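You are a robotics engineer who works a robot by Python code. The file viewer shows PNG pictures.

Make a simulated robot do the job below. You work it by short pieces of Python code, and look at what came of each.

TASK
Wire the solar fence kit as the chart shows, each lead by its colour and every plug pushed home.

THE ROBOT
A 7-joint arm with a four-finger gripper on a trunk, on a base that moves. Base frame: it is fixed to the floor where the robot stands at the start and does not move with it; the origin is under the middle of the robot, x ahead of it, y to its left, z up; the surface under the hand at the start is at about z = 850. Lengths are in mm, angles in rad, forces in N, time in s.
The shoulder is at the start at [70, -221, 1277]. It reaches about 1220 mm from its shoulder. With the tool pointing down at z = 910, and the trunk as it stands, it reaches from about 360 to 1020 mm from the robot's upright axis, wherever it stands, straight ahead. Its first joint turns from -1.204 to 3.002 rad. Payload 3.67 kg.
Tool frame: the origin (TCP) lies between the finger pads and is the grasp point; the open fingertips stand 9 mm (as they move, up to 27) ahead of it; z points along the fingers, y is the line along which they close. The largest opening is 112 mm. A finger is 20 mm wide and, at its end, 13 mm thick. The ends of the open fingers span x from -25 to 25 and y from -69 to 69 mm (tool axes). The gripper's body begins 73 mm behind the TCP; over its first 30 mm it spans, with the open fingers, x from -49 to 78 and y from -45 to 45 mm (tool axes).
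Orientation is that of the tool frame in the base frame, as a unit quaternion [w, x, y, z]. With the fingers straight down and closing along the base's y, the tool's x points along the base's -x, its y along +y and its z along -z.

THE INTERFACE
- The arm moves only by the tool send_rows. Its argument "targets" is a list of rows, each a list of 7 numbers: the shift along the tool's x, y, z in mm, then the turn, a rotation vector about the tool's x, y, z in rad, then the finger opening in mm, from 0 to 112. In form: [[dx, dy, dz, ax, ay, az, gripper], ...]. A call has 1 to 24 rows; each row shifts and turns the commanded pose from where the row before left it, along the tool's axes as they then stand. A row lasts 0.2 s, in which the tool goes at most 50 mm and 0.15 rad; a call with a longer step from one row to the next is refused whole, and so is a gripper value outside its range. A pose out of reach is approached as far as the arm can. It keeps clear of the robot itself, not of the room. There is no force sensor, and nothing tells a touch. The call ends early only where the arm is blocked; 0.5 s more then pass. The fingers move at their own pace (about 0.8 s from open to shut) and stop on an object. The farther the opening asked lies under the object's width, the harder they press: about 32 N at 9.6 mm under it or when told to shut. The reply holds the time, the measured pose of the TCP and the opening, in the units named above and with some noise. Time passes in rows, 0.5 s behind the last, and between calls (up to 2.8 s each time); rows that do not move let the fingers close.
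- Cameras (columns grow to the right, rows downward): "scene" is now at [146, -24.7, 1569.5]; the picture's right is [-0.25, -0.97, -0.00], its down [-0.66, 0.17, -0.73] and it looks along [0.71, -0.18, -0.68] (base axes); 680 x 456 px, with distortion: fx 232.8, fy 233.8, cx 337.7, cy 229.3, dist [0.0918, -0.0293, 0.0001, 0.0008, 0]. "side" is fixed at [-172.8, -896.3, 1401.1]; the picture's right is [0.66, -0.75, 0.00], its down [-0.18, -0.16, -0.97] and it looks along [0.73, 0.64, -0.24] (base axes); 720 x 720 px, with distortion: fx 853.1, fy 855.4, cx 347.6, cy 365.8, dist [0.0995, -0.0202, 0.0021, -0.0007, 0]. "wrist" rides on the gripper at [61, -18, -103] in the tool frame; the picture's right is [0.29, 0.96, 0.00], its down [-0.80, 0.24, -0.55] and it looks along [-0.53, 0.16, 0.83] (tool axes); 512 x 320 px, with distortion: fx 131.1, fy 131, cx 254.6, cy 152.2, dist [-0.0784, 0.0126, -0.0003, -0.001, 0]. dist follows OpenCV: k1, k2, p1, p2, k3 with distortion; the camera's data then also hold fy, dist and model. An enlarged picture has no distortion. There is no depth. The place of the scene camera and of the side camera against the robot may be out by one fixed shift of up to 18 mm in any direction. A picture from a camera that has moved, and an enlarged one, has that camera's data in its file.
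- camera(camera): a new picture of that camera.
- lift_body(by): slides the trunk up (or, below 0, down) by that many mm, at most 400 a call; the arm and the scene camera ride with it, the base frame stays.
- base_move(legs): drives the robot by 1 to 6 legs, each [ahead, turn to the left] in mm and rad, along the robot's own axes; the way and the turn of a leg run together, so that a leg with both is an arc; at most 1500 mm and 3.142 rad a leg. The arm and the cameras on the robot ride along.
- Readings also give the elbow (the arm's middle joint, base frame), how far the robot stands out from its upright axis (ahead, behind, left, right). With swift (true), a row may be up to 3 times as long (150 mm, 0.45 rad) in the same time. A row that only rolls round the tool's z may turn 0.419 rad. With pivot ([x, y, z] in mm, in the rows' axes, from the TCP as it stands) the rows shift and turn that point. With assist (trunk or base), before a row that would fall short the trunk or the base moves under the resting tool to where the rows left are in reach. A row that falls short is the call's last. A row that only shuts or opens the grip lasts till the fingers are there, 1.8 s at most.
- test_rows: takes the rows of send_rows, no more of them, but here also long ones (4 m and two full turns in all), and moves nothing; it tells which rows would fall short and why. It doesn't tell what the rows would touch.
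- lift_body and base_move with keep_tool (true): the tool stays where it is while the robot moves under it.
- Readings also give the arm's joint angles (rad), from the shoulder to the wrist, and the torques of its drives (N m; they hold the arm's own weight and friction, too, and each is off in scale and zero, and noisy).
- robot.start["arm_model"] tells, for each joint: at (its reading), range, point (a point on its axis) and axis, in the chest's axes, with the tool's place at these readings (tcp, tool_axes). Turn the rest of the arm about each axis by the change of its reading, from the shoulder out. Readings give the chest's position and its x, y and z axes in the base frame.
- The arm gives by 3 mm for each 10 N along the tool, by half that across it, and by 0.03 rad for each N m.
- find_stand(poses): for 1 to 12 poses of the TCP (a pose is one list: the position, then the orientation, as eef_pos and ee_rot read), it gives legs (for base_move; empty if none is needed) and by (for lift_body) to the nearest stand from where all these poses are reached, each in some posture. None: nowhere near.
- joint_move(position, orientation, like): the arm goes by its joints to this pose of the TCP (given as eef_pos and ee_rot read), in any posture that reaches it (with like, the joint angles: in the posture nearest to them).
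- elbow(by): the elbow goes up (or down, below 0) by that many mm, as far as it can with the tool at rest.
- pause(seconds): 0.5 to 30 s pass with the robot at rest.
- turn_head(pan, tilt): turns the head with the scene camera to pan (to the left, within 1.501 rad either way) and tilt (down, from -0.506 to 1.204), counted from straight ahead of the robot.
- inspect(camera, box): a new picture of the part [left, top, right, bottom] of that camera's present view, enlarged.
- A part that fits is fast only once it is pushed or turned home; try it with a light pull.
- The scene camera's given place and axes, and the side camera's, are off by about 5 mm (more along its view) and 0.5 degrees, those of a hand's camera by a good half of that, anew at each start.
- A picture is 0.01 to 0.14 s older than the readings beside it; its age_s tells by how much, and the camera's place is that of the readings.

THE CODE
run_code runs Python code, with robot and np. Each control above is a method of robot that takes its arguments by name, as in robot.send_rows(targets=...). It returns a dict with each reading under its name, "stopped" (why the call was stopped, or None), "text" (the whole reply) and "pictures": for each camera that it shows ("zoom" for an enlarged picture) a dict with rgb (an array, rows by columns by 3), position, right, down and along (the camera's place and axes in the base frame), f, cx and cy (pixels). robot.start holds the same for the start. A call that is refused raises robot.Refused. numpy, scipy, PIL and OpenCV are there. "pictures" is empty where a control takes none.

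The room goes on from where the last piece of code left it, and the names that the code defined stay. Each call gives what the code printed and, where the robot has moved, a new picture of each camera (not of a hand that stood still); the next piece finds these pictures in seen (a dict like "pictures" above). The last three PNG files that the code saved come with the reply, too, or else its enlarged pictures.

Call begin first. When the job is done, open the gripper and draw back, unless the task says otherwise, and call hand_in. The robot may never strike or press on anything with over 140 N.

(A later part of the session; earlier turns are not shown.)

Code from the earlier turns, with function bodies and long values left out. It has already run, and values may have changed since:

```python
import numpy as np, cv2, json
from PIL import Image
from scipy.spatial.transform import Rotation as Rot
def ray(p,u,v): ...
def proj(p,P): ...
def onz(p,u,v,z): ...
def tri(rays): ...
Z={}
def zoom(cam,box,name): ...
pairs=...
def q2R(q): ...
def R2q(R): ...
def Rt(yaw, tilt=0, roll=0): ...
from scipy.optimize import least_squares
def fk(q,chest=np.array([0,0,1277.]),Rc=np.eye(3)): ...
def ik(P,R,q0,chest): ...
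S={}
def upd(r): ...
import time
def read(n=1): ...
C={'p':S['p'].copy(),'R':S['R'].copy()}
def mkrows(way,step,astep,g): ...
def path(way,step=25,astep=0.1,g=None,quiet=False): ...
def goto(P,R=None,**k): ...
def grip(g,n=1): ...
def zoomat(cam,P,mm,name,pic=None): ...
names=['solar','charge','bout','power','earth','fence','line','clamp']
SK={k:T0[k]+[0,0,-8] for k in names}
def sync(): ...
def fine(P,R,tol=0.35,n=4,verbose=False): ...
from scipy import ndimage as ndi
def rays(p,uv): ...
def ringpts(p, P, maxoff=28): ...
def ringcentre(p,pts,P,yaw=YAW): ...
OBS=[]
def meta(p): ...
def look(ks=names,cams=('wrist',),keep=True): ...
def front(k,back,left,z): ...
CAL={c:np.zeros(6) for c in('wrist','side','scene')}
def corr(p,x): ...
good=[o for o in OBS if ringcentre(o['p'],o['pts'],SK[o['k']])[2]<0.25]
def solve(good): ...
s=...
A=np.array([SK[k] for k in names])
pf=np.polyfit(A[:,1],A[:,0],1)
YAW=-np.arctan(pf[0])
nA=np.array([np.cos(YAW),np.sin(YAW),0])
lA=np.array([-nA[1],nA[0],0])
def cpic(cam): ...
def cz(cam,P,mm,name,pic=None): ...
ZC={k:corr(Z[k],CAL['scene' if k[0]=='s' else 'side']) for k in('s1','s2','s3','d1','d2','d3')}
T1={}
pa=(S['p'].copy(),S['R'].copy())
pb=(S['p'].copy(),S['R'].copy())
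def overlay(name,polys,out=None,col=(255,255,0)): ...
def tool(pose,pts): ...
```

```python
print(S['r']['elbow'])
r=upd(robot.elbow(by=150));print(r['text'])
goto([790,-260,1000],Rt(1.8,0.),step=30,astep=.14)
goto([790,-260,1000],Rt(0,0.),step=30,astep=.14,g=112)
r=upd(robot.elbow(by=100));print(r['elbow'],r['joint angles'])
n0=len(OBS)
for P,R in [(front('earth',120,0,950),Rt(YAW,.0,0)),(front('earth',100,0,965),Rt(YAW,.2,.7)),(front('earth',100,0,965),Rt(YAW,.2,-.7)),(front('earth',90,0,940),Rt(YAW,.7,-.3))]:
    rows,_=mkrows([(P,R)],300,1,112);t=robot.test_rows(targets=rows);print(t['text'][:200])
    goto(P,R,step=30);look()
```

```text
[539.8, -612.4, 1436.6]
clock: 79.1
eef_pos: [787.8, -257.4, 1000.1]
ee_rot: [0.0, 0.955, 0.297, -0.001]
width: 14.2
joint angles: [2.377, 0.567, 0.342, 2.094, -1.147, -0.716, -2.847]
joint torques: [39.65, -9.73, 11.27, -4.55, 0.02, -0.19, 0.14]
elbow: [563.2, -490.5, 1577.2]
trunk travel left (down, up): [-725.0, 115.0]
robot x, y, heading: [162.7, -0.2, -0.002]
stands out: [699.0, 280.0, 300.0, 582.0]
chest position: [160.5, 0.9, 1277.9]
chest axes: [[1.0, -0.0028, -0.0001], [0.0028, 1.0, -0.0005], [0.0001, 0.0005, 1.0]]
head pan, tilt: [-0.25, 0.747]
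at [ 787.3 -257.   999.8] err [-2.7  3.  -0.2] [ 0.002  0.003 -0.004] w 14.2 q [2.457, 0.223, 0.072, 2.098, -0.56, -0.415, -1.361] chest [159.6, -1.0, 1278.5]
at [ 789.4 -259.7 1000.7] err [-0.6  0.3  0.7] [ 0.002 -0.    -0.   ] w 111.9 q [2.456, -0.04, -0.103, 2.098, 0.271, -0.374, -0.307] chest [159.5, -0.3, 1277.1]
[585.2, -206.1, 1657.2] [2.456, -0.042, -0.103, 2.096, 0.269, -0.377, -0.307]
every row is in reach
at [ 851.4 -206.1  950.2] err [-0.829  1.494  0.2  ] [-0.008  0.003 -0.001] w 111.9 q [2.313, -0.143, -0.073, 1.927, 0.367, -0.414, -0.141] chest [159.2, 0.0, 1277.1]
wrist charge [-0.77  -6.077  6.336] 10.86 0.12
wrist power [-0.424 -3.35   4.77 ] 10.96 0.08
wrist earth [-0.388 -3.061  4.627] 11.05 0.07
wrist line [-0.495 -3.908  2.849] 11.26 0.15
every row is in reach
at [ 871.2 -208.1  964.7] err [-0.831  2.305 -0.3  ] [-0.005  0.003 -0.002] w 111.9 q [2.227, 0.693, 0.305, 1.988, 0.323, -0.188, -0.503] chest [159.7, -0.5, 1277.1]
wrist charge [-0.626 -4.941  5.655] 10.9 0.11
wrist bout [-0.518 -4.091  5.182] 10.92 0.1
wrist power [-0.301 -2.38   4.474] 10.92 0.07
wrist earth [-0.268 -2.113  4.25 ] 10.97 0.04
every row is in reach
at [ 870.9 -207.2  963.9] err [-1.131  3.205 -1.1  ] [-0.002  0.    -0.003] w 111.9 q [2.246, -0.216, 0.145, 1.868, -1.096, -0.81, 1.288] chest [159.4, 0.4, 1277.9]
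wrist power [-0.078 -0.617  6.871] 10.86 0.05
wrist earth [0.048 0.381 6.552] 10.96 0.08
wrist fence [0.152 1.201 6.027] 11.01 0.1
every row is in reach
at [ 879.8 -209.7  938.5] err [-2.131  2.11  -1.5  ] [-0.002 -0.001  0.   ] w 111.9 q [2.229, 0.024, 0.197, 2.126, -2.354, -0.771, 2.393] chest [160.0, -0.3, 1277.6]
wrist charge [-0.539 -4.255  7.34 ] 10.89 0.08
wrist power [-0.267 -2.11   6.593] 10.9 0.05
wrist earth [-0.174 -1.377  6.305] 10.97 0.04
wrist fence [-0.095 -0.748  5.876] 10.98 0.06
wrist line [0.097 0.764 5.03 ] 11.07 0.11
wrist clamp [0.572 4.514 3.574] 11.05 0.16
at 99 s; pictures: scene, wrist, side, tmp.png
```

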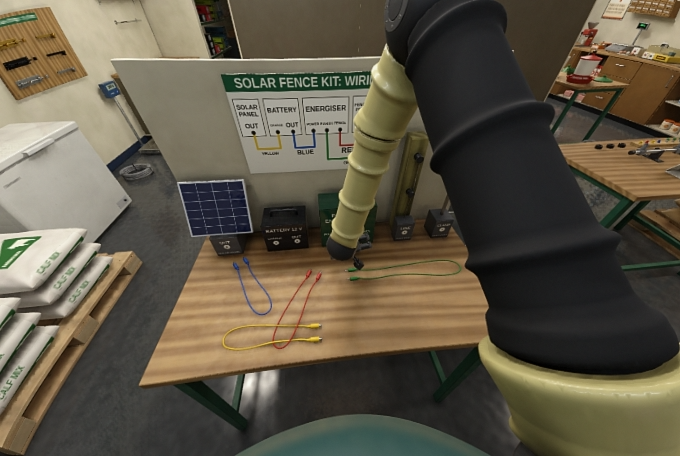

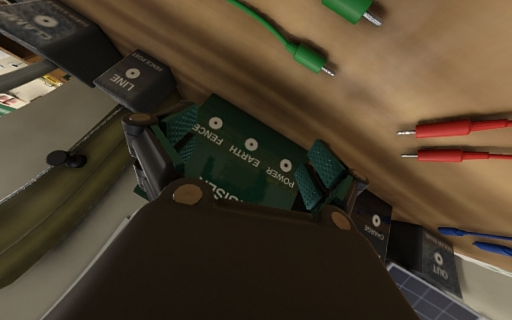

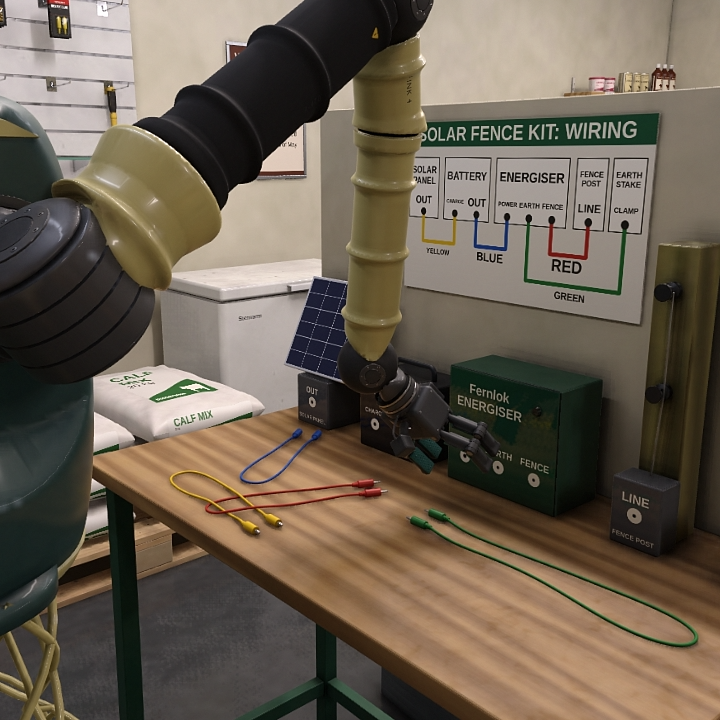

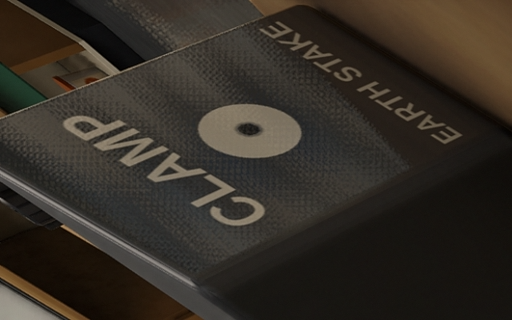

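```python
goto(front('earth',120,0,980),Rt(YAW,.2,0),step=30)
good=[o for o in OBS if ringcentre(corr(o['p'],CAL[o['cam']]),o['pts'],SK[o['k']])[2]<0.25]
old=dict(CAL)
for it in range(2): s=solve(good)
print(np.std(s.fun));print(CAL)
for k in names: print(k,SK[k])
for o in good:
    if o['cam']=='wrist':
        c,rad,sd=ringcentre(corr(o['p'],CAL[o['cam']]),o['pts'],SK[o['k']]);Rc=np.stack([o['p'][k] for k in('right','down','along')],1)
        print(o['k'],(c-SK[o['k']]).round(2)[1:],round(rad,2),(o['R'].T@(o['p']['position']-o['P'])).round(1),Rot.from_matrix(o['R'].T@Rc).as_rotvec().round(4))
```

```text
at [ 851.1 -207.1  979.6] err [-1.129  0.494 -0.4  ] [-0.006 -0.001 -0.   ] w 111.9 q [2.354, 0.286, 0.258, 2.047, -1.288, -0.422, 1.3] chest [159.9, 0.1, 1277.7]
1.1784935153415492
{'wrist': array([ 2.4  , -0.604, -1.208,  0.002, -0.002, -0.005]), 'side': array([ 8.982,  5.032, 10.583, -0.001, -0.005, -0.   ]), 'scene': array([-7.847, -8.203, -4.044,  0.003, -0.006,  0.003])}
solar [1037.783  250.832  900.345]
charge [1011.831   65.018  899.593]
bout [999.888 -18.354 899.759]
power [ 981.378 -154.753  899.182]
earth [ 971.058 -224.388  899.274]
fence [ 961.14  -293.684  899.317]
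line [ 936.963 -461.901  899.614]
clamp [ 914.463 -620.36   899.732]
power [-0.13 -0.38] 11.05 [  61.6  -17.5 -103.2] [-0.505 -0.374  1.241]
earth [-0.09 -0.38] 11.12 [  61.6  -17.5 -103.2] [-0.505 -0.374  1.241]
charge [0.82 0.2 ] 10.95 [  61.8  -18.3 -103.2] [-0.504 -0.376  1.24 ]
power [ 0.53 -0.18] 11.06 [  61.8  -18.3 -103.2] [-0.504 -0.376  1.24 ]
earth [ 0.26 -0.12] 11.11 [  61.8  -18.3 -103.2] [-0.504 -0.376  1.24 ]
fence [-0.04 -0.13] 11.14 [  61.8  -18.3 -103.2] [-0.504 -0.376  1.24 ]
line [-0.69 -0.46] 11.21 [  61.8  -18.3 -103.2] [-0.504 -0.376  1.24 ]
charge [ 0.4  -0.16] 11.05 [  61.7  -18.5 -103. ] [-0.506 -0.376  1.239]
bout [ 0.5  -0.33] 11.07 [  61.7  -18.5 -103. ] [-0.506 -0.376  1.239]
power [ 0.14 -0.06] 11.06 [  61.7  -18.5 -103. ] [-0.506 -0.376  1.239]
earth [0.46 0.03] 11.11 [  61.7  -18.5 -103. ] [-0.506 -0.376  1.239]
fence [0.33 0.09] 11.14 [  61.7  -18.5 -103. ] [-0.506 -0.376  1.239]
line [ 0.36 -0.41] 11.11 [  62.3  -16.6 -103.4] [-0.504 -0.375  1.241]
fence [ 0.86 -0.28] 11.02 [  61.   -17.8 -102.3] [-0.506 -0.373  1.238]
line [ 0.25 -0.04] 11.04 [  61.   -17.8 -102.3] [-0.506 -0.373  1.238]
earth [ 1.58 -0.04] 10.99 [  61.9  -18.  -104.1] [-0.504 -0.373  1.241]
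fence [0.99 0.12] 10.98 [  61.9  -18.  -104.1] [-0.504 -0.373  1.241]
clamp [0.15 0.29] 11.07 [  61.9  -18.  -104.1] [-0.504 -0.373  1.241]
power [ 0.18 -0.52] 10.92 [  61.8  -18.5 -103.5] [-0.505 -0.374  1.238]
earth [-0.4  -0.21] 10.99 [  61.8  -18.5 -103.5] [-0.505 -0.374  1.238]
fence [-0.68 -0.01] 11.03 [  61.8  -18.5 -103.5] [-0.505 -0.374  1.238]
clamp [-0.65 -0.03] 11.09 [  61.8  -18.5 -103.5] [-0.505 -0.374  1.238]
power [-0.21 -0.46] 10.91 [  60.2  -17.6 -102.3] [-0.503 -0.376  1.239]
earth [-0.41  0.01] 10.98 [  60.2  -17.6 -102.3] [-0.503 -0.376  1.239]
fence [-0.35  0.14] 10.97 [  60.2  -17.6 -102.3] [-0.503 -0.376  1.239]
line [0.31 0.43] 11.02 [  60.2  -17.6 -102.3] [-0.503 -0.376  1.239]
solar [-1.41  1.29] 10.89 [  59.7  -17.8 -104.9] [-0.507 -0.374  1.238]
power [0.27 1.65] 10.99 [  59.7  -17.8 -104.9] [-0.507 -0.374  1.238]
line [2.49 1.44] 11.1 [  59.7  -17.8 -104.9] [-0.507 -0.374  1.238]
charge [-0.48 -0.46] 11.07 [  61.5  -17.2 -102.1] [-0.505 -0.376  1.241]
bout [-0.09 -0.57] 11.11 [  61.5  -17.2 -102.1] [-0.505 -0.376  1.241]
earth [-0.4  -0.53] 11.17 [  61.5  -17.2 -102.1] [-0.505 -0.376  1.241]
fence [-0.39 -0.6 ] 11.19 [  61.5  -17.2 -102.1] [-0.505 -0.376  1.241]
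charge [0.3  1.41] 11.07 [  61.1  -16.3 -102.9] [-0.502 -0.378  1.239]
bout [1.22 1.33] 11.12 [  61.1  -16.3 -102.9] [-0.502 -0.378  1.239]
solar [-0.24  0.27] 11.02 [  61.5  -17.6 -104.4] [-0.504 -0.375  1.241]
bout [-0.29  0.38] 11.19 [  61.5  -17.6 -104.4] [-0.504 -0.375  1.241]
solar [0.09 0.3 ] 10.99 [  59.6  -17.5 -103. ] [-0.504 -0.374  1.24 ]
bout [0.11 0.48] 11.16 [  59.6  -17.5 -103. ] [-0.504 -0.374  1.24 ]
solar [ 1.08 -2.21] 11.05 [  62.5  -17.2 -102.2] [-0.505 -0.375  1.238]
charge [ 0.1  -1.57] 11.16 [  62.5  -17.2 -102.2] [-0.505 -0.375  1.238]
earth [-0.54 -1.01] 11.18 [  62.5  -17.2 -102.2] [-0.505 -0.375  1.238]
fence [-0.86 -1.01] 11.17 [  62.5  -17.2 -102.2] [-0.505 -0.375  1.238]
charge [ 0.24 -0.51] 11.06 [  62.8  -18.4 -103.9] [-0.501 -0.376  1.238]
power [-0.73 -0.57] 11.1 [  62.8  -18.4 -103.9] [-0.501 -0.376  1.238]
earth [-1.19 -0.2 ] 11.17 [  62.8  -18.4 -103.9] [-0.501 -0.376  1.238]
line [-2.94 -0.14] 11.27 [  62.8  -18.4 -103.9] [-0.501 -0.376  1.238]
charge [0.6  0.24] 11.07 [  61.9  -17.7 -102.5] [-0.503 -0.375  1.24 ]
bout [0.01 0.23] 11.06 [  61.9  -17.7 -102.5] [-0.503 -0.375  1.24 ]
power [-0.02  0.37] 11.05 [  61.9  -17.7 -102.5] [-0.503 -0.375  1.24 ]
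earth [-0.52  0.58] 11.08 [  61.9  -17.7 -102.5] [-0.503 -0.375  1.24 ]
power [ 0.66 -0.04] 11.0 [  61.7  -17.9 -105.3] [-0.504 -0.375  1.24 ]
earth [0.96 0.07] 11.09 [  61.7  -17.9 -105.3] [-0.504 -0.375  1.24 ]
fence [ 0.99 -0.02] 11.13 [  61.7  -17.9 -105.3] [-0.504 -0.375  1.24 ]
charge [-1.09  0.19] 10.97 [  61.7  -17.4 -103.3] [-0.503 -0.375  1.237]
power [-0.61  0.55] 11.0 [  61.7  -17.4 -103.3] [-0.503 -0.375  1.237]
earth [-0.39  0.58] 11.06 [  61.7  -17.4 -103.3] [-0.503 -0.375  1.237]
fence [-0.47  0.5 ] 11.08 [  61.7  -17.4 -103.3] [-0.503 -0.375  1.237]
line [-0.03  0.34] 11.14 [  61.7  -17.4 -103.3] [-0.503 -0.375  1.237]
clamp [0.23 0.2 ] 11.21 [  61.7  -17.4 -103.3] [-0.503 -0.375  1.237]
at 102 s; pictures: scene, wrist, side
```

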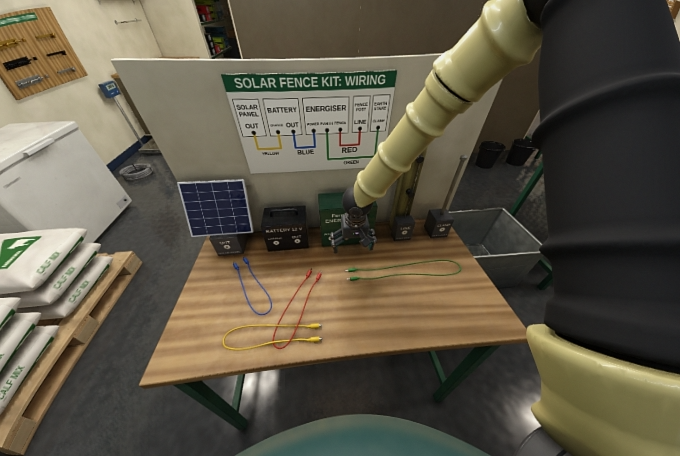

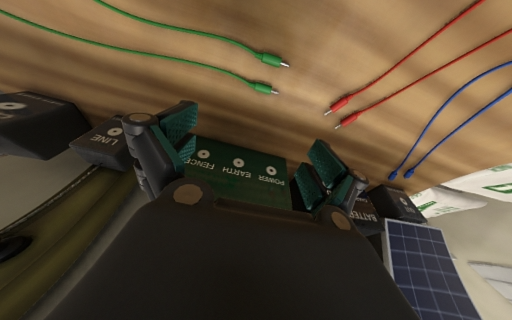

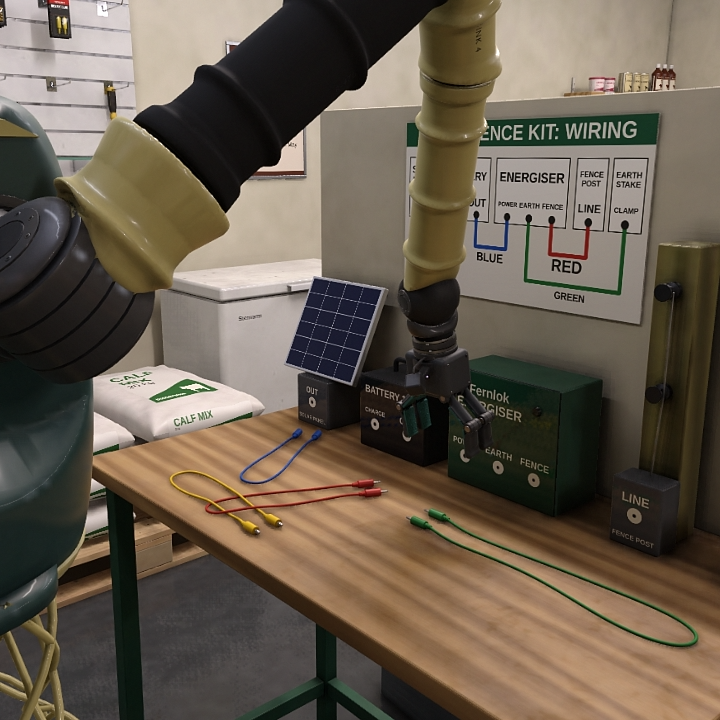

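```python
wo=[o for o in OBS if o['cam']=='wrist']
HT=np.mean([o['R'].T@(o['p']['position']-o['P']) for o in wo],0)
HR=Rot.from_matrix([o['R'].T@np.stack([o['p'][k] for k in('right','down','along')],1) for o in wo]).mean().as_matrix()
def rehang(p,P,R):
    o=dict(p);o['position']=P+R@HT;o['right'],o['down'],o['along']=(R@HR).T;return o
for o in wo:
    o.setdefault('p0',o['p']);o['p']=rehang(o['p0'],o['P'],o['R'])
for it in range(2): s=solve(good)
print(np.std(s.fun));print(CAL)
for k in names: print(k,SK[k])
E=[]
for o in good:
    if o['cam']=='wrist':
        c,rad,sd=ringcentre(corr(o['p'],CAL[o['cam']]),o['pts'],SK[o['k']]);E.append((c-SK[o['k']])[1:])
E=np.array(E);print(E.T.round(1),E.std(0))
for o in good:
    if o['cam']=='scene':print(o['p']['position'],o['p']['along'])
```

```text
1.0836167660384324
{'wrist': array([ 0.324, -0.235, -0.923,  0.002,  0.001, -0.005]), 'side': array([ 0.646,  1.536,  4.04 , -0.003,  0.001, -0.001]), 'scene': array([-5.546, -8.687, -2.673,  0.003, -0.008,  0.002])}
solar [1038.535  249.404  899.769]
charge [1011.414   63.263  900.533]
bout [1000.242  -19.808  899.779]
power [ 981.383 -156.23   899.581]
earth [ 971.3   -225.765  899.688]
fence [ 961.557 -295.007  899.612]
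line [ 938.28  -463.414  899.219]
clamp [ 915.689 -621.721  899.363]
[[-0.3 -0.2  1.4  1.1  0.9  0.7  0.   1.2  1.3  0.7  0.7  0.4 -0.6 -0.1  0.4  1.3  0.7  0.2 -0.2 -0.5 -0.6 -1.1  0.7  0.3  0.   0.1  0.6 -0.1 -1.3
  -0.5 -0.5 -0.3 -0.2  0.4  0.3 -0.2  1.2  0.3 -0.5  0.2 -0.1  0.2 -0.1 -2.  -0.6 -0.4 -1.1 -0.1 -0.1 -0.4 -0.8 -0.1  0.4  0.6 -1.3 -0.6 -0.3 -0.4
  -0.3  0.2]
 [-0.1 -0.2 -0.  -0.  -0.1 -0.1 -0.3 -0.4 -0.2 -0.4 -0.6 -0.7  0.4  0.5  0.4 -0.6 -0.3  0.5  0.  -0.  -0.  -0.9 -0.6 -0.3 -0.2  0.1 -1.1 -1.6 -2.
  -0.4  0.1  0.1  0.1  0.1 -0.  -0.  -0.  -0.1 -0.   0.  -0.3 -0.  -0.1  1.1  0.3  0.2 -0.9  0.2  0.6  0.5  0.5 -0.3 -0.4 -0.6  1.4  1.5  1.3  1.1
   0.8  0.2]] [0.688 0.624]
[ 305.7  -25.5 1570. ] [ 0.711 -0.182 -0.679]
[ 305.7  -25.5 1570. ] [ 0.711 -0.182 -0.679]
[ 305.7  -25.5 1570. ] [ 0.711 -0.182 -0.679]
[ 305.7  -25.5 1570. ] [ 0.711 -0.182 -0.679]
[ 305.7  -25.5 1570. ] [ 0.711 -0.182 -0.679]
[ 305.6  -25.3 1569.8] [ 0.711 -0.183 -0.679]
[ 305.6  -25.3 1569.8] [ 0.711 -0.183 -0.679]
[ 305.6  -25.3 1569.8] [ 0.711 -0.183 -0.679]
[ 305.6  -25.3 1569.8] [ 0.711 -0.183 -0.679]
[ 305.6  -25.3 1569.8] [ 0.711 -0.183 -0.679]
[ 305.6  -25.3 1569.8] [ 0.711 -0.183 -0.679]
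[ 305.6  -25.3 1569.8] [ 0.711 -0.183 -0.679]
at 102 s; pictures: none, as the robot has not moved
```

```python
def rehang2(p,P,R):
    a=rehang(p,P,R);o=dict(p);o['position']=(a['position']+p['position'])/2
    M=Rot.from_matrix([np.stack([q[k] for k in('right','down','along')],1) for q in(a,p)]).mean().as_matrix();o['right'],o['down'],o['along']=M.T;return o
for o in wo: o['p']=rehang2(o['p0'],o['P'],o['R'])
keys=sorted({tuple(o['P'].round(2)) for o in good if o['cam']=='wrist'})
for o in good:
    p=corr(o['p'],CAL[o['cam']]);c,rad,sd=ringcentre(p,o['pts'],SK[o['k']]);o['uv']=proj(p,c)
    if o['cam']=='wrist': o['i']=keys.index(tuple(o['P'].round(2)))
def f(x):
    P=x[:24].reshape(8,3);cal={c:x[24+6*i:30+6*i] for i,c in enumerate(('wrist','side','scene'))};D=x[42:].reshape(-1,6);res=[]
    for o in good:
        p=corr(o['p'],cal[o['cam']]+(D[o['i']] if o['cam']=='wrist' else 0));Q=P[names.index(o['k'])];d=(Q-p['position'])@p['along']
        res+=list((proj(p,Q)-o['uv'])*d/p['f']/(0.03+d/3000 if o['cam']=='wrist' else .1))
    for c,s in(('wrist',(2,.004)),('side',(10,.008)),('scene',(10,.008))): res+=list(cal[c][:3]/s[0])+list(cal[c][3:]/s[1])
    res+=list((D/[.6,.6,.6,.002,.002,.002]).ravel())
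    res+=list((P[:,2]-P[:,2].mean())/.1)
    return np.array(res)
t0=time.time()
s=least_squares(f,np.r_[np.array([SK[k] for k in names]).ravel(),CAL['wrist'],CAL['side'],CAL['scene'],np.zeros(6*len(keys))],loss='soft_l1',x_scale='jac',max_nfev=12)
for i,k in enumerate(names): SK[k]=s.x[3*i:3*i+3];print(k,SK[k])
for i,c in enumerate(('wrist','side','scene')): CAL[c]=s.x[24+6*i:30+6*i]
print(CAL,np.std(s.fun[:2*len(good)]),s.x[42:].reshape(-1,6).std(0),time.time()-t0)
A=np.array([SK[k] for k in names]);pf=np.polyfit(A[:,1],A[:,0],1);print(pf,A[:,0]-np.polyval(pf,A[:,1]),np.linalg.norm(np.diff(A,axis=0),axis=1))
YAW=-np.arctan(pf[0]);nA=np.array([np.cos(YAW),np.sin(YAW),0]);lA=np.array([-nA[1],nA[0],0])
ZC={k:corr(Z[k],CAL['scene' if k[0]=='s' else 'side']) for k in('s1','s2','s3','d1','d2','d3')}
for k,(a,b) in pairs.items():
    P,e=tri([ray(ZC[a[0]],*a[1:]),ray(ZC[b[0]],*b[1:])]);T1[k]=P;print(k,P.round(1),np.round(e,1))
```

```text
solar [1038.483  249.404  899.804]
charge [1011.436   63.191  900.264]
bout [1000.243  -19.793  899.762]
power [ 981.177 -156.223  899.737]
earth [ 971.371 -225.684  899.667]
fence [ 961.654 -295.045  899.578]
line [ 938.153 -463.414  899.322]
clamp [ 915.7   -621.764  899.283]
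{'wrist': array([ 0.338, -0.231, -0.917,  0.002,  0.001, -0.005]), 'side': array([ 0.643,  1.534,  4.113, -0.003,  0.001, -0.001]), 'scene': array([-5.539, -8.677, -2.698,  0.003, -0.008,  0.002])} 1.252685608485269 [0.314 0.231 0.438 0.001 0.001 0.001] 17.75365376472473
[   0.14  1003.074] [ 0.379 -0.514 -0.051  0.045 -0.004  0.021  0.168 -0.044] [188.167  83.737 137.755  70.15   70.038 170.002 159.934]
solar [1037.8  249.2  900. ] [0.4 0.4]
charge [1011.   63.  900.] [0.4 0.4]
bout [999.6 -20.  900. ] [0.3 0.3]
power [ 980.4 -156.2  899.7] [0. 0.]
earth [ 970.9 -225.8  899.4] [0.2 0.2]
fence [ 960.9 -294.9  899.6] [0.3 0.3]
line [ 937.6 -463.5  899.2] [0.3 0.3]
panel_r [1034.6  139.   955.4] [0.8 0.8]
sol_top_l [1048.4  297.1  948.2] [1.3 1.3]
sol_bot_r [1030.5  200.6  852.7] [0.2 0.2]
bat_top_l [1019.8  103.3  987.2] [1. 1.]
bat_bot_r [995.9 -61.3 851.8] [0.4 0.4]
bat_top_r [981.7 -71.3 994.4] [0.1 0.1]
en_top_l [ 987.2 -118.6 1047.8] [0.3 0.3]
en_top_r [ 956.2 -332.9 1048.3] [0.4 0.4]
en_bot_r [ 957.1 -334.3  851.7] [0.7 0.7]
en_bot_l [ 989.5 -118.5  850.6] [0.5 0.5]
red1tip [882.5 -55.  855.8] [0. 0.]
red2tip [860.2 -88.9 856. ] [0.1 0.1]
red1rear [849.  -35.2 857.5] [0.8 0.8]
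red1front [871.3 -48.8 856.7] [0.6 0.6]
g1tip [ 838.9 -177.2  856.3] [0.6 0.6]
g2tip [ 799.2 -172.5  856.3] [0.4 0.4]
y1tip [654.6 -51.4 856.9] [0.9 0.9]
y2tip [615.3 -44.6 856.5] [1. 1.]
b1 [970.  224.3 856.7] [0.1 0.1]
b2 [988.3 189.9 855.9] [0.4 0.4]
lamp [ 959.5 -294.7 1008.8] [0.4 0.4]
at 102 s; pictures: none, as the robot has not moved
```

```python
def cpic(cam):
    p=robot.camera(camera=cam)['pictures'][cam]
    if cam=='wrist': p=rehang2(p,S['p'],S['R'])
    return corr(p,CAL[cam])
def cz(cam,P,mm,name,pic=None):
    w=pic or cpic(cam);p=zoomat(cam,np.array(P,float),mm,name,w)
    for k in('position','right','down','along'): p[k]=w[k]
    p['cam']=cam;Z[name]=p;return p
def circ(F,a,s,r,n=48):
    e1=np.cross(a,[0,0,1.]);e1/=np.linalg.norm(e1);e2=np.cross(a,e1);t=np.linspace(0,2*np.pi,n,endpoint=False)
    return F+s*a+r*(np.outer(np.cos(t),e1)+np.outer(np.sin(t),e2))
RB=7.0;LB=26.;LP=13.
def hull(p,F,a,prof):
    uv=proj(p,np.vstack([circ(F,a,s,r) for s,r in prof]));return cv2.convexHull(uv.astype(np.float32))[:,0].astype(float)
def bodyprof(): return [(0,RB-1.1),(-.35,RB-.35),(-1.1,RB),(-LB+1.1,RB),(-LB+.35,RB-.35),(-LB,RB-1.1)]
def pinprof(rp): return [(0,rp),(LP-rp*1.1,rp),(LP-rp*.4,rp*.7),(LP,rp*.3)]
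def colness(rgb,col):
    x=rgb.astype(float);R,Gc,B=x[...,0],x[...,1],x[...,2];s=x.sum(2)+15
    return {'green':(Gc-R)/s,'red':(R-1.5*Gc)/s,'blue':(B-R)/s,'yellow':(Gc-2.2*B)/s}[col]
def avec(y,e): return np.array([np.cos(y)*np.cos(e),np.sin(y)*np.cos(e),np.sin(e)])
def fitplug(ns,F,a,col,smin=-99,wins=(3,1.5,.8,.6),prior=(5,.3),zfix=None,verbose=True):
    x=np.r_[F,np.arctan2(a[1],a[0]),np.arcsin(a[2])];x0=x.copy();CM={n:ndi.gaussian_filter(colness(Z[n]['rgb'],col),.8) for n in ns}
    for win in wins:
        F,a=x[:3],avec(*x[3:]);M=[]
        for n in ns:
            p=Z[n];sc=p['f']/((F-p['position'])@p['along']);pr=bodyprof()
            Q=np.vstack([circ(F,a,s,r,96) for s,r in pr]);ss=np.repeat([s for s,r in pr],96);uv=proj(p,Q)
            idx=cv2.convexHull(uv.astype(np.float32),returnPoints=False)[:,0];cen=uv.mean(0)
            ex=[hull(p,F,a,[(0,3.6),(LP,3.6)]),hull(p,F,a,[(-LB,5.6),(-LB-14,4.5)])];acc=0
            for i,j in zip(idx,np.roll(idx,-1)):
                d=uv[j]-uv[i];L=np.linalg.norm(d)
                if L<1e-3: continue
                nr=np.array([d[1],-d[0]])/L;nr*=np.sign(nr@(uv[i]-cen));acc+=L/(.7*sc);m=int(acc);acc-=m
                for t in (np.arange(m)+.5)/max(m,1):
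                    q=uv[i]+t*d
                    if ss[i]+t*(ss[j]-ss[i])<smin or any(cv2.pointPolygonTest(e.astype(np.float32),tuple(map(float,q)),False)>=0 for e in ex): continue
                    o=np.arange(-win*sc-1.5,win*sc+1.5,.5);v=ndi.map_coordinates(CM[n],[q[1]+o*nr[1],q[0]+o*nr[0]],order=1,mode='nearest');g=v[:-4]-v[4:];k=np.argmax(g)
                    if g[k]<0.04 or k==0 or k==len(g)-1: continue
                    den=g[k-1]-2*g[k]+g[k+1];dk=0.5*(g[k-1]-g[k+1])/den if den<0 else 0
                    M.append((n,Q[i]+t*(Q[j]-Q[i]),q+nr*(o[k+2]+.5*dk),nr,sc))
        a0=a.copy();F0=F.copy();grp={n:[np.array([m[i] for m in M if m[0]==n]) for i in(1,2,3,4)] for n in ns};grp={n:g for n,g in grp.items() if len(g[0])>1}
        def f(y):
            a1=avec(*y[3:5]);Rr=Rot.from_rotvec(np.cross(a0,a1)).as_matrix();res=[]
            for n,(Q,q,nr,sc) in grp.items(): res+=list((((proj(Z[n],(Q-F0)@Rr.T+y[:3])-q)*nr).sum(1)/sc+y[5])/.2)
            res+=list((y[:3]-x0[:3])/prior[0])+list((y[3:5]-x0[3:])/prior[1])+[y[5]/.2]
            if zfix: res+=[(y[2]-zfix)/.05,y[4]/.005]
            return np.array(res)
        s=least_squares(f,np.r_[x,0],loss='cauchy');x=s.x[:5]
    if verbose: print('fit F',x[:3].round(2),'yaw,el',x[3:].round(3),'grow',round(s.x[5],2),'n',{n:len(g[0]) for n,g in grp.items()},'med',round(np.median(abs(s.fun))*.2,2))
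    return x[:3],avec(*x[3:])
PIN={'green':2.0,'red':1.7,'blue':2.7,'yellow':2.9}
def show(items,out='o',half=32,size=460):
    # items: (name, centre, [polys]); crops side by side
    tiles=[]
    for n,Cn,polys in items:
        p=Z[n];u,v=proj(p,Cn);sc=p['f']/((Cn-p['position'])@p['along']);k=size/(2*half*sc)
        Mx=np.array([[k,0,size/2-k*u],[0,k,size/2-k*v]]);im=cv2.warpAffine(p['rgb'],Mx,(size,size),flags=cv2.INTER_CUBIC)
        im=(255*(im/255.)**.75).astype(np.uint8)
        for uv in polys:
            uv=np.atleast_2d(uv)*k+Mx[:,2]
            if len(uv)==1: cv2.drawMarker(im,tuple(int(round(a)) for a in uv[0]),(255,0,255),cv2.MARKER_CROSS,11,1)
            else: cv2.polylines(im,[np.round(uv*16).astype(np.int32)],True,(255,0,255),1,cv2.LINE_AA,4)
        tiles.append(im)
    Image.fromarray(np.hstack(tiles)).save(out+'.png')
def showplug(ns,F,a,col,out='o',extra=[],half=32,c=-5):
    show([(n,F+c*a,[hull(Z[n],F,a,bodyprof()),hull(Z[n],F,a,pinprof(PIN[col]))]+[proj(Z[n],e) for e in extra]) for n in ns],out,half)
a=avec(1.45,0);F=T1['g1tip']-13*a
goto(F-25*a+[0,0,75],Rt(1.45,0),step=30,astep=.12,g=70);read(1)
for c,n in(('side','a'),('wrist','b'),('scene','c')): cz(c,F,40,n)
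F,a=fitplug('abc',F,a,'green');showplug('abc',F,a,'green')
```

```text
at [ 832.4 -212.7  930.7] err [-1.92   2.237 -0.579] [-0.001  0.004  0.002] w 69.8 q [2.14, 0.555, 0.51, 1.965, -1.283, -0.759, -0.435] chest [159.4, -0.3, 1277.5]
fit F [ 838.29 -189.49  855.86] yaw,el [1.44  0.009] grow -0.43 n {'a': 26, 'b': 8, 'c': 18} med 0.09
at 106 s; pictures: scene, wrist, side, b.png, c.png, o.png
```

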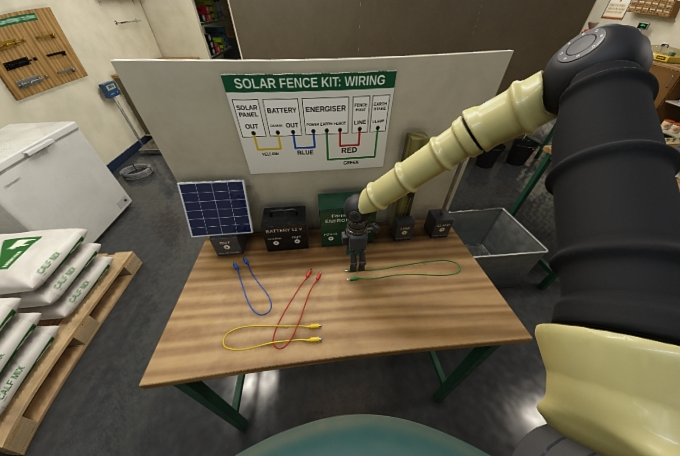

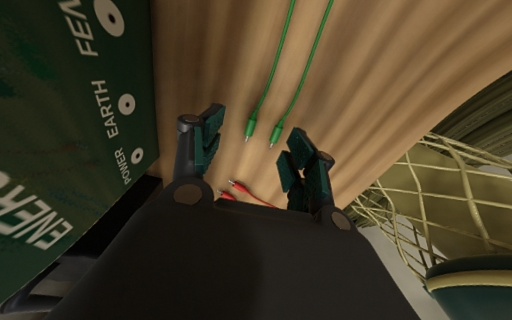

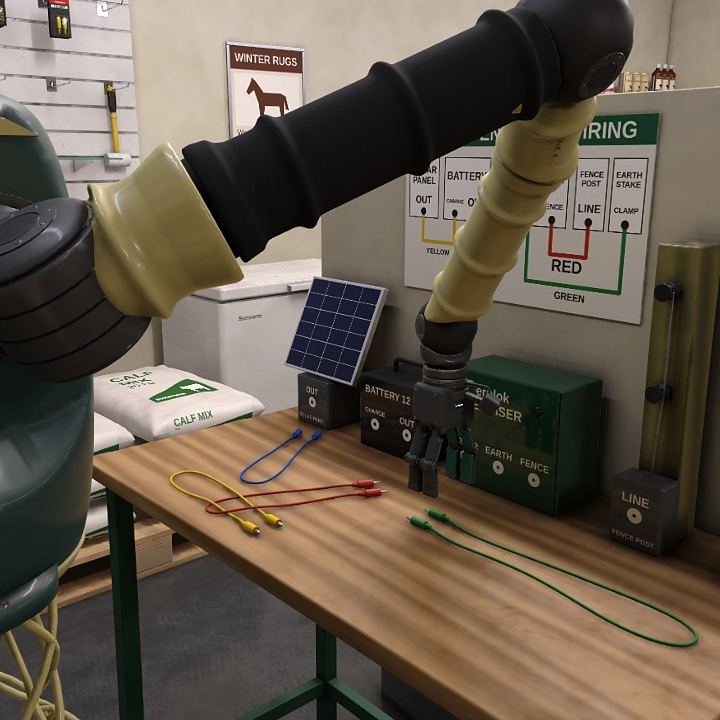

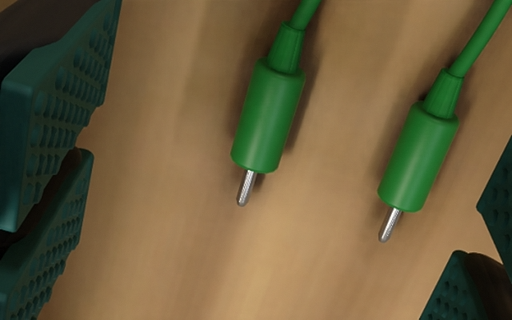

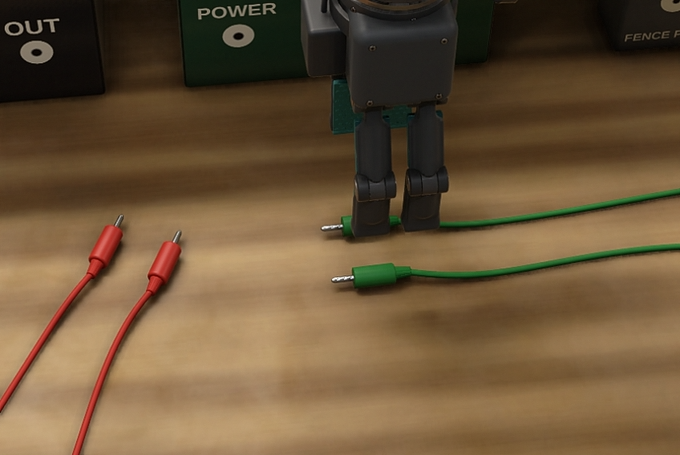

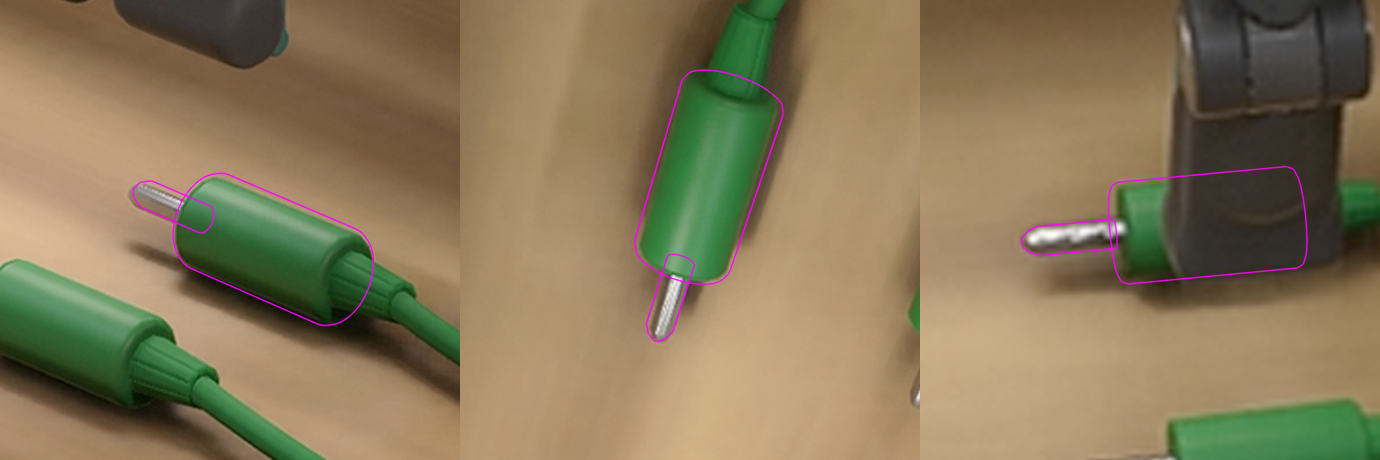

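```python
RB=6.5;LB=24.;LP=14.;PIN['green']=1.8
F,a=fitplug('ab',F,a,'green');F,a=fitplug('ab',F,a,'green');showplug('abc',F,a,'green','o1')
TZ=849.6
def grasp_pose(F,a,prot=7.5,tilt=0.,clear=1.):
    y=np.arctan2(a[1],a[0]);h=avec(y,0);R=Rt(y,tilt)
    f=25*np.cos(tilt)+24*np.sin(tilt)+prot
    P=F-f*h;P[2]=TZ+clear+27*np.cos(tilt)+23*abs(np.sin(tilt));return P,R
def fingers(pose,w):
    zt=27-18*(max(w-14,0)/98)**2
    return [tool(pose,[[x0,y,zt-12],[x0,y,zt],[x1,y,zt],[x1,y,zt-12]]) for x0,x1 in((-25,-5),(5,25)) for y in(-w/2,w/2)]
Pg,Rg=grasp_pose(F,a);print(Pg);Fg,ag=F.copy(),a.copy()
goto(Pg+[0,0,30],Rg,g=26,step=12);
C['p']=C['p']+(S['p']-C['p'])*0.7
goto(Pg+[0,0,5],Rg,step=6);read(1)
for c,n in(('side','a'),('wrist','b'),('scene','c')): cz(c,F-15*a,45,n)
show([(n,F-22*a,[proj(Z[n],q) for q in fingers((S['p'],S['R']),26)]) for n in 'abc'],'o',half=45)
```

```text
fit F [ 838.13 -189.34  855.72] yaw,el [1.462 0.002] grow -0.25 n {'a': 71, 'b': 76} med 0.05
fit F [ 838.13 -189.34  855.72] yaw,el [1.462 0.002] grow -0.25 n {'a': 71, 'b': 76} med 0.05
[ 834.591 -221.645  877.6  ]
at [ 834.7 -220.4  907.2] err [ 0.109  1.245 -0.4  ] [ 0.003  0.003 -0.001] w 25.7 q [2.105, 0.555, 0.501, 1.95, -1.309, -0.737, -0.438] chest [159.4, -0.5, 1277.0]
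at [ 833.5 -220.6  883.3] err [-1.091  1.045  0.7  ] [ 0.003  0.003 -0.001] w 25.7 q [2.068, 0.543, 0.489, 1.937, -1.342, -0.705, -0.417] chest [159.5, -0.4, 1277.0]
at 109 s; pictures: scene, wrist, side, b.png, c.png, o.png
```

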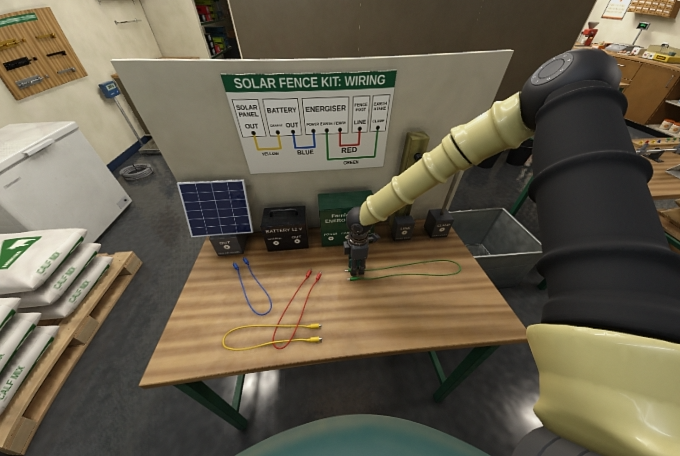

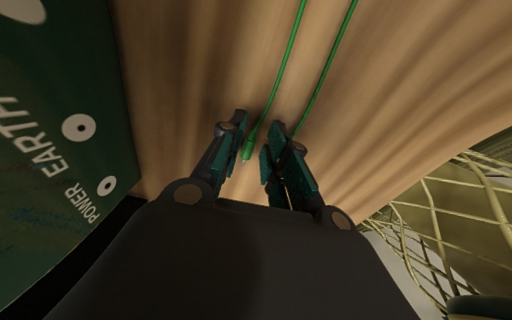

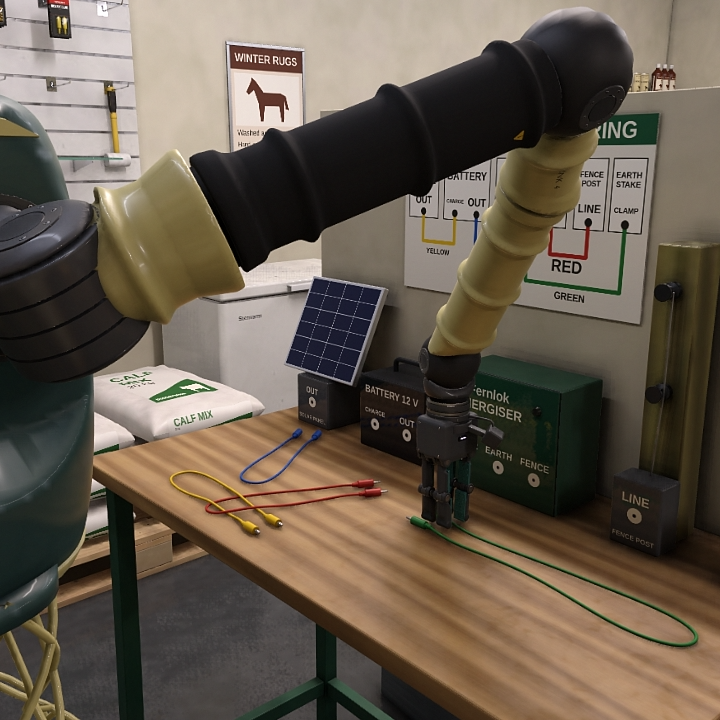

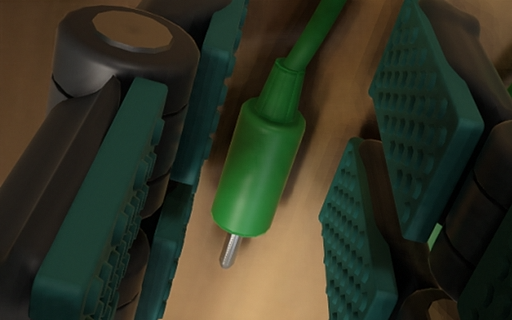

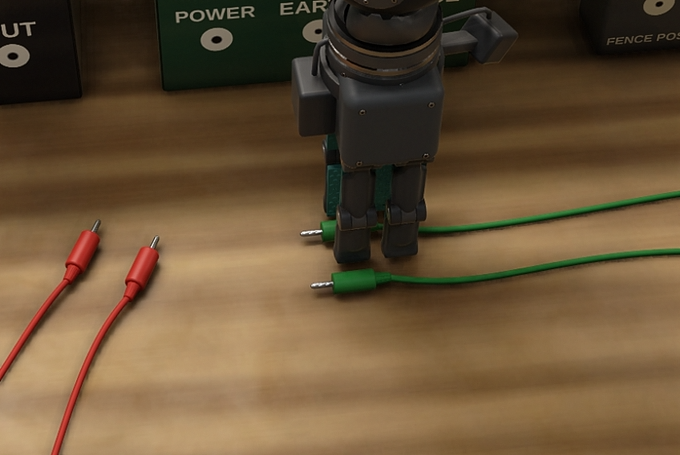

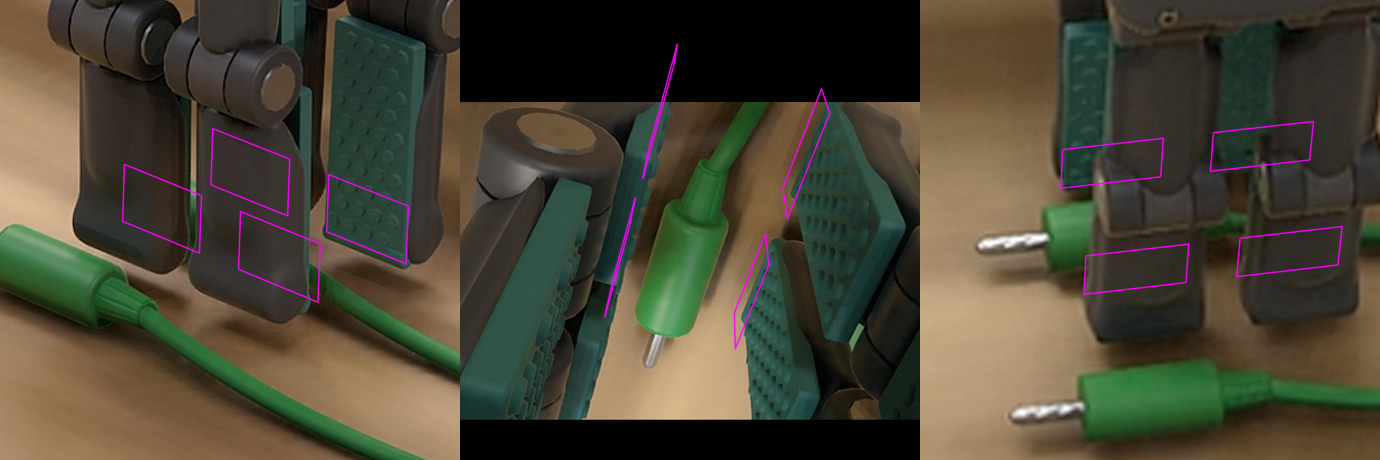

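```python
goto(Pg+[0.7,-0.5,-0.3],Rg,step=3);read(1)
grip(16);grip(0,2);read(1);print(S['p'])
goto(Pg+[0,0,40],Rg,step=8);read(1)
def inhand(F,a): return S['R'].T@(F-S['p']),S['R'].T@a
def outhand(H): return S['p']+S['R']@H[0],S['R']@H[1]
H=(Rg.T@(Fg-Pg),Rg.T@ag);F,a=outhand(H)
for c,n in(('side','a'),('wrist','b'),('scene','c')): cz(c,F-5*a,40,n)
showplug('abc',F,a,'green')
```

```text
at [ 834.5 -221.6  877.6] err [-0.791  0.545  0.3  ] [ 0.003  0.003 -0.001] w 25.6 q [2.059, 0.539, 0.487, 1.93, -1.344, -0.7, -0.417] chest [159.6, -0.4, 1277.0]
w 15.9
w 12.9
[ 834.4 -223.   878.2]
at [ 834.3 -221.9  919.2] err [-0.291 -0.255  1.6  ] [ 0.003  0.003 -0.001] w 12.9 q [2.122, 0.564, 0.499, 1.955, -1.297, -0.747, -0.452] chest [159.3, -0.6, 1277.5]
at 113 s; pictures: scene, wrist, side, b.png, c.png, o.png
```

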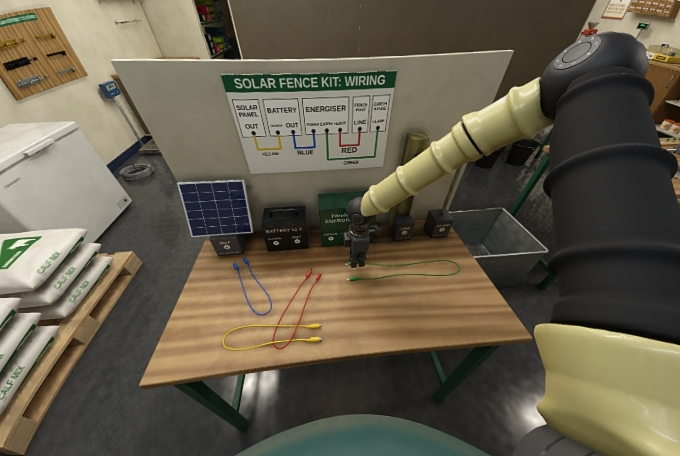

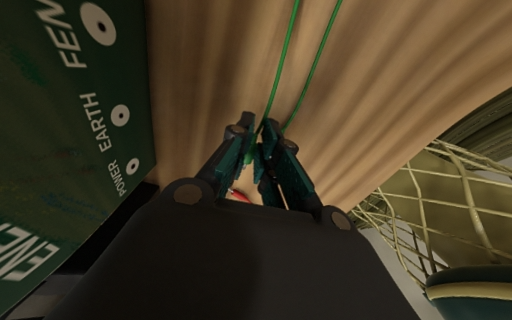

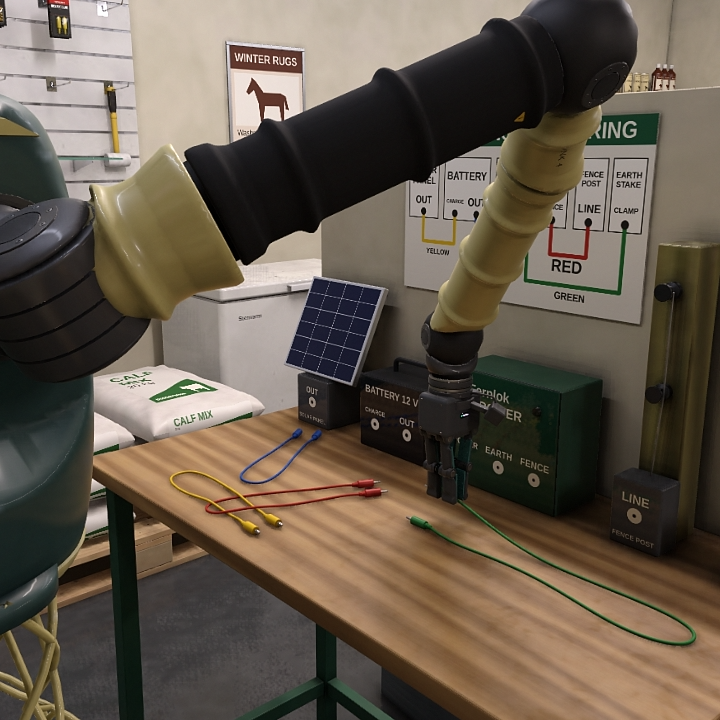

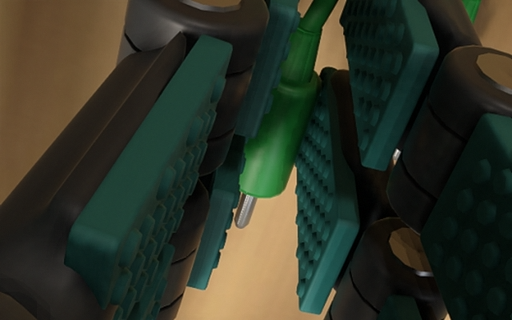

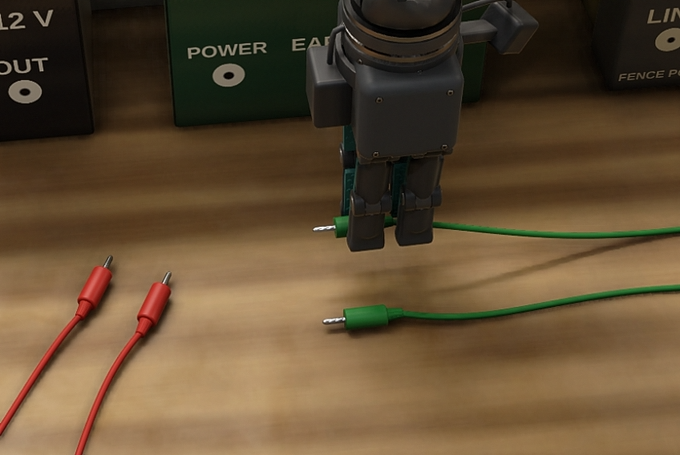

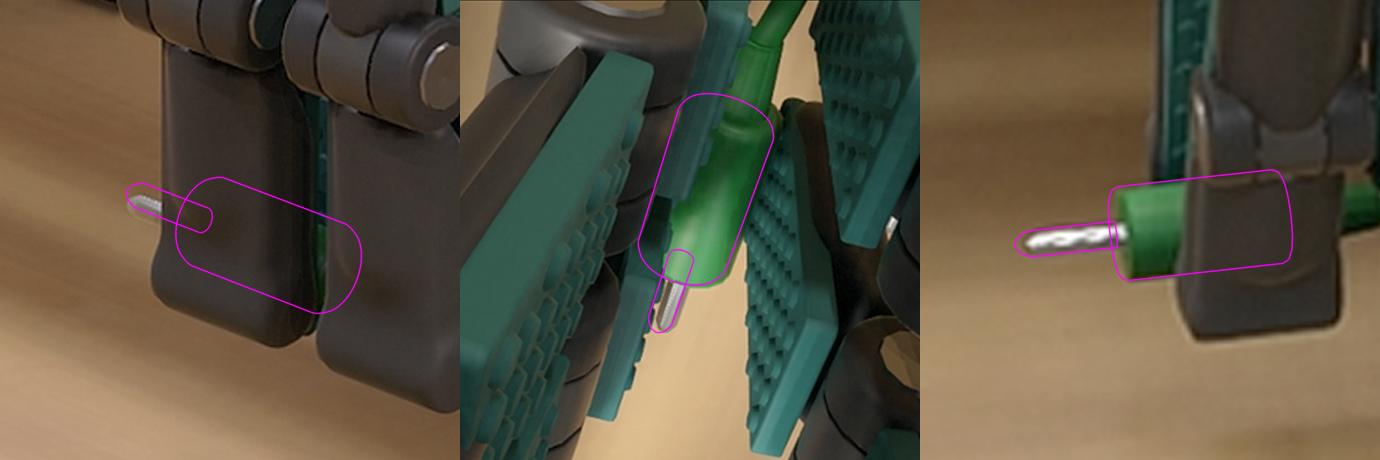

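```python
path([([835,-230,980],Rg),([830,-330,990],Rt(0.7)),([815,-450,950],Rt(YAW))],step=18,astep=.09);read(2)
F,a=outhand(H)
for c,n in(('side','a'),('wrist','b'),('scene','c')): cz(c,F-5*a,40,n)
showplug('abc',F,a,'green',half=22,c=0)
```

```text
at [ 813.  -448.5  950.2] err [-2.   1.5  0.2] [-0.006  0.     0.001] w 12.9 q [2.388, 0.731, 0.103, 1.92, -1.089, -0.682, 0.639] chest [159.0, -1.3, 1276.9]
at 120 s; pictures: scene, wrist, side, b.png, c.png, o.png
```

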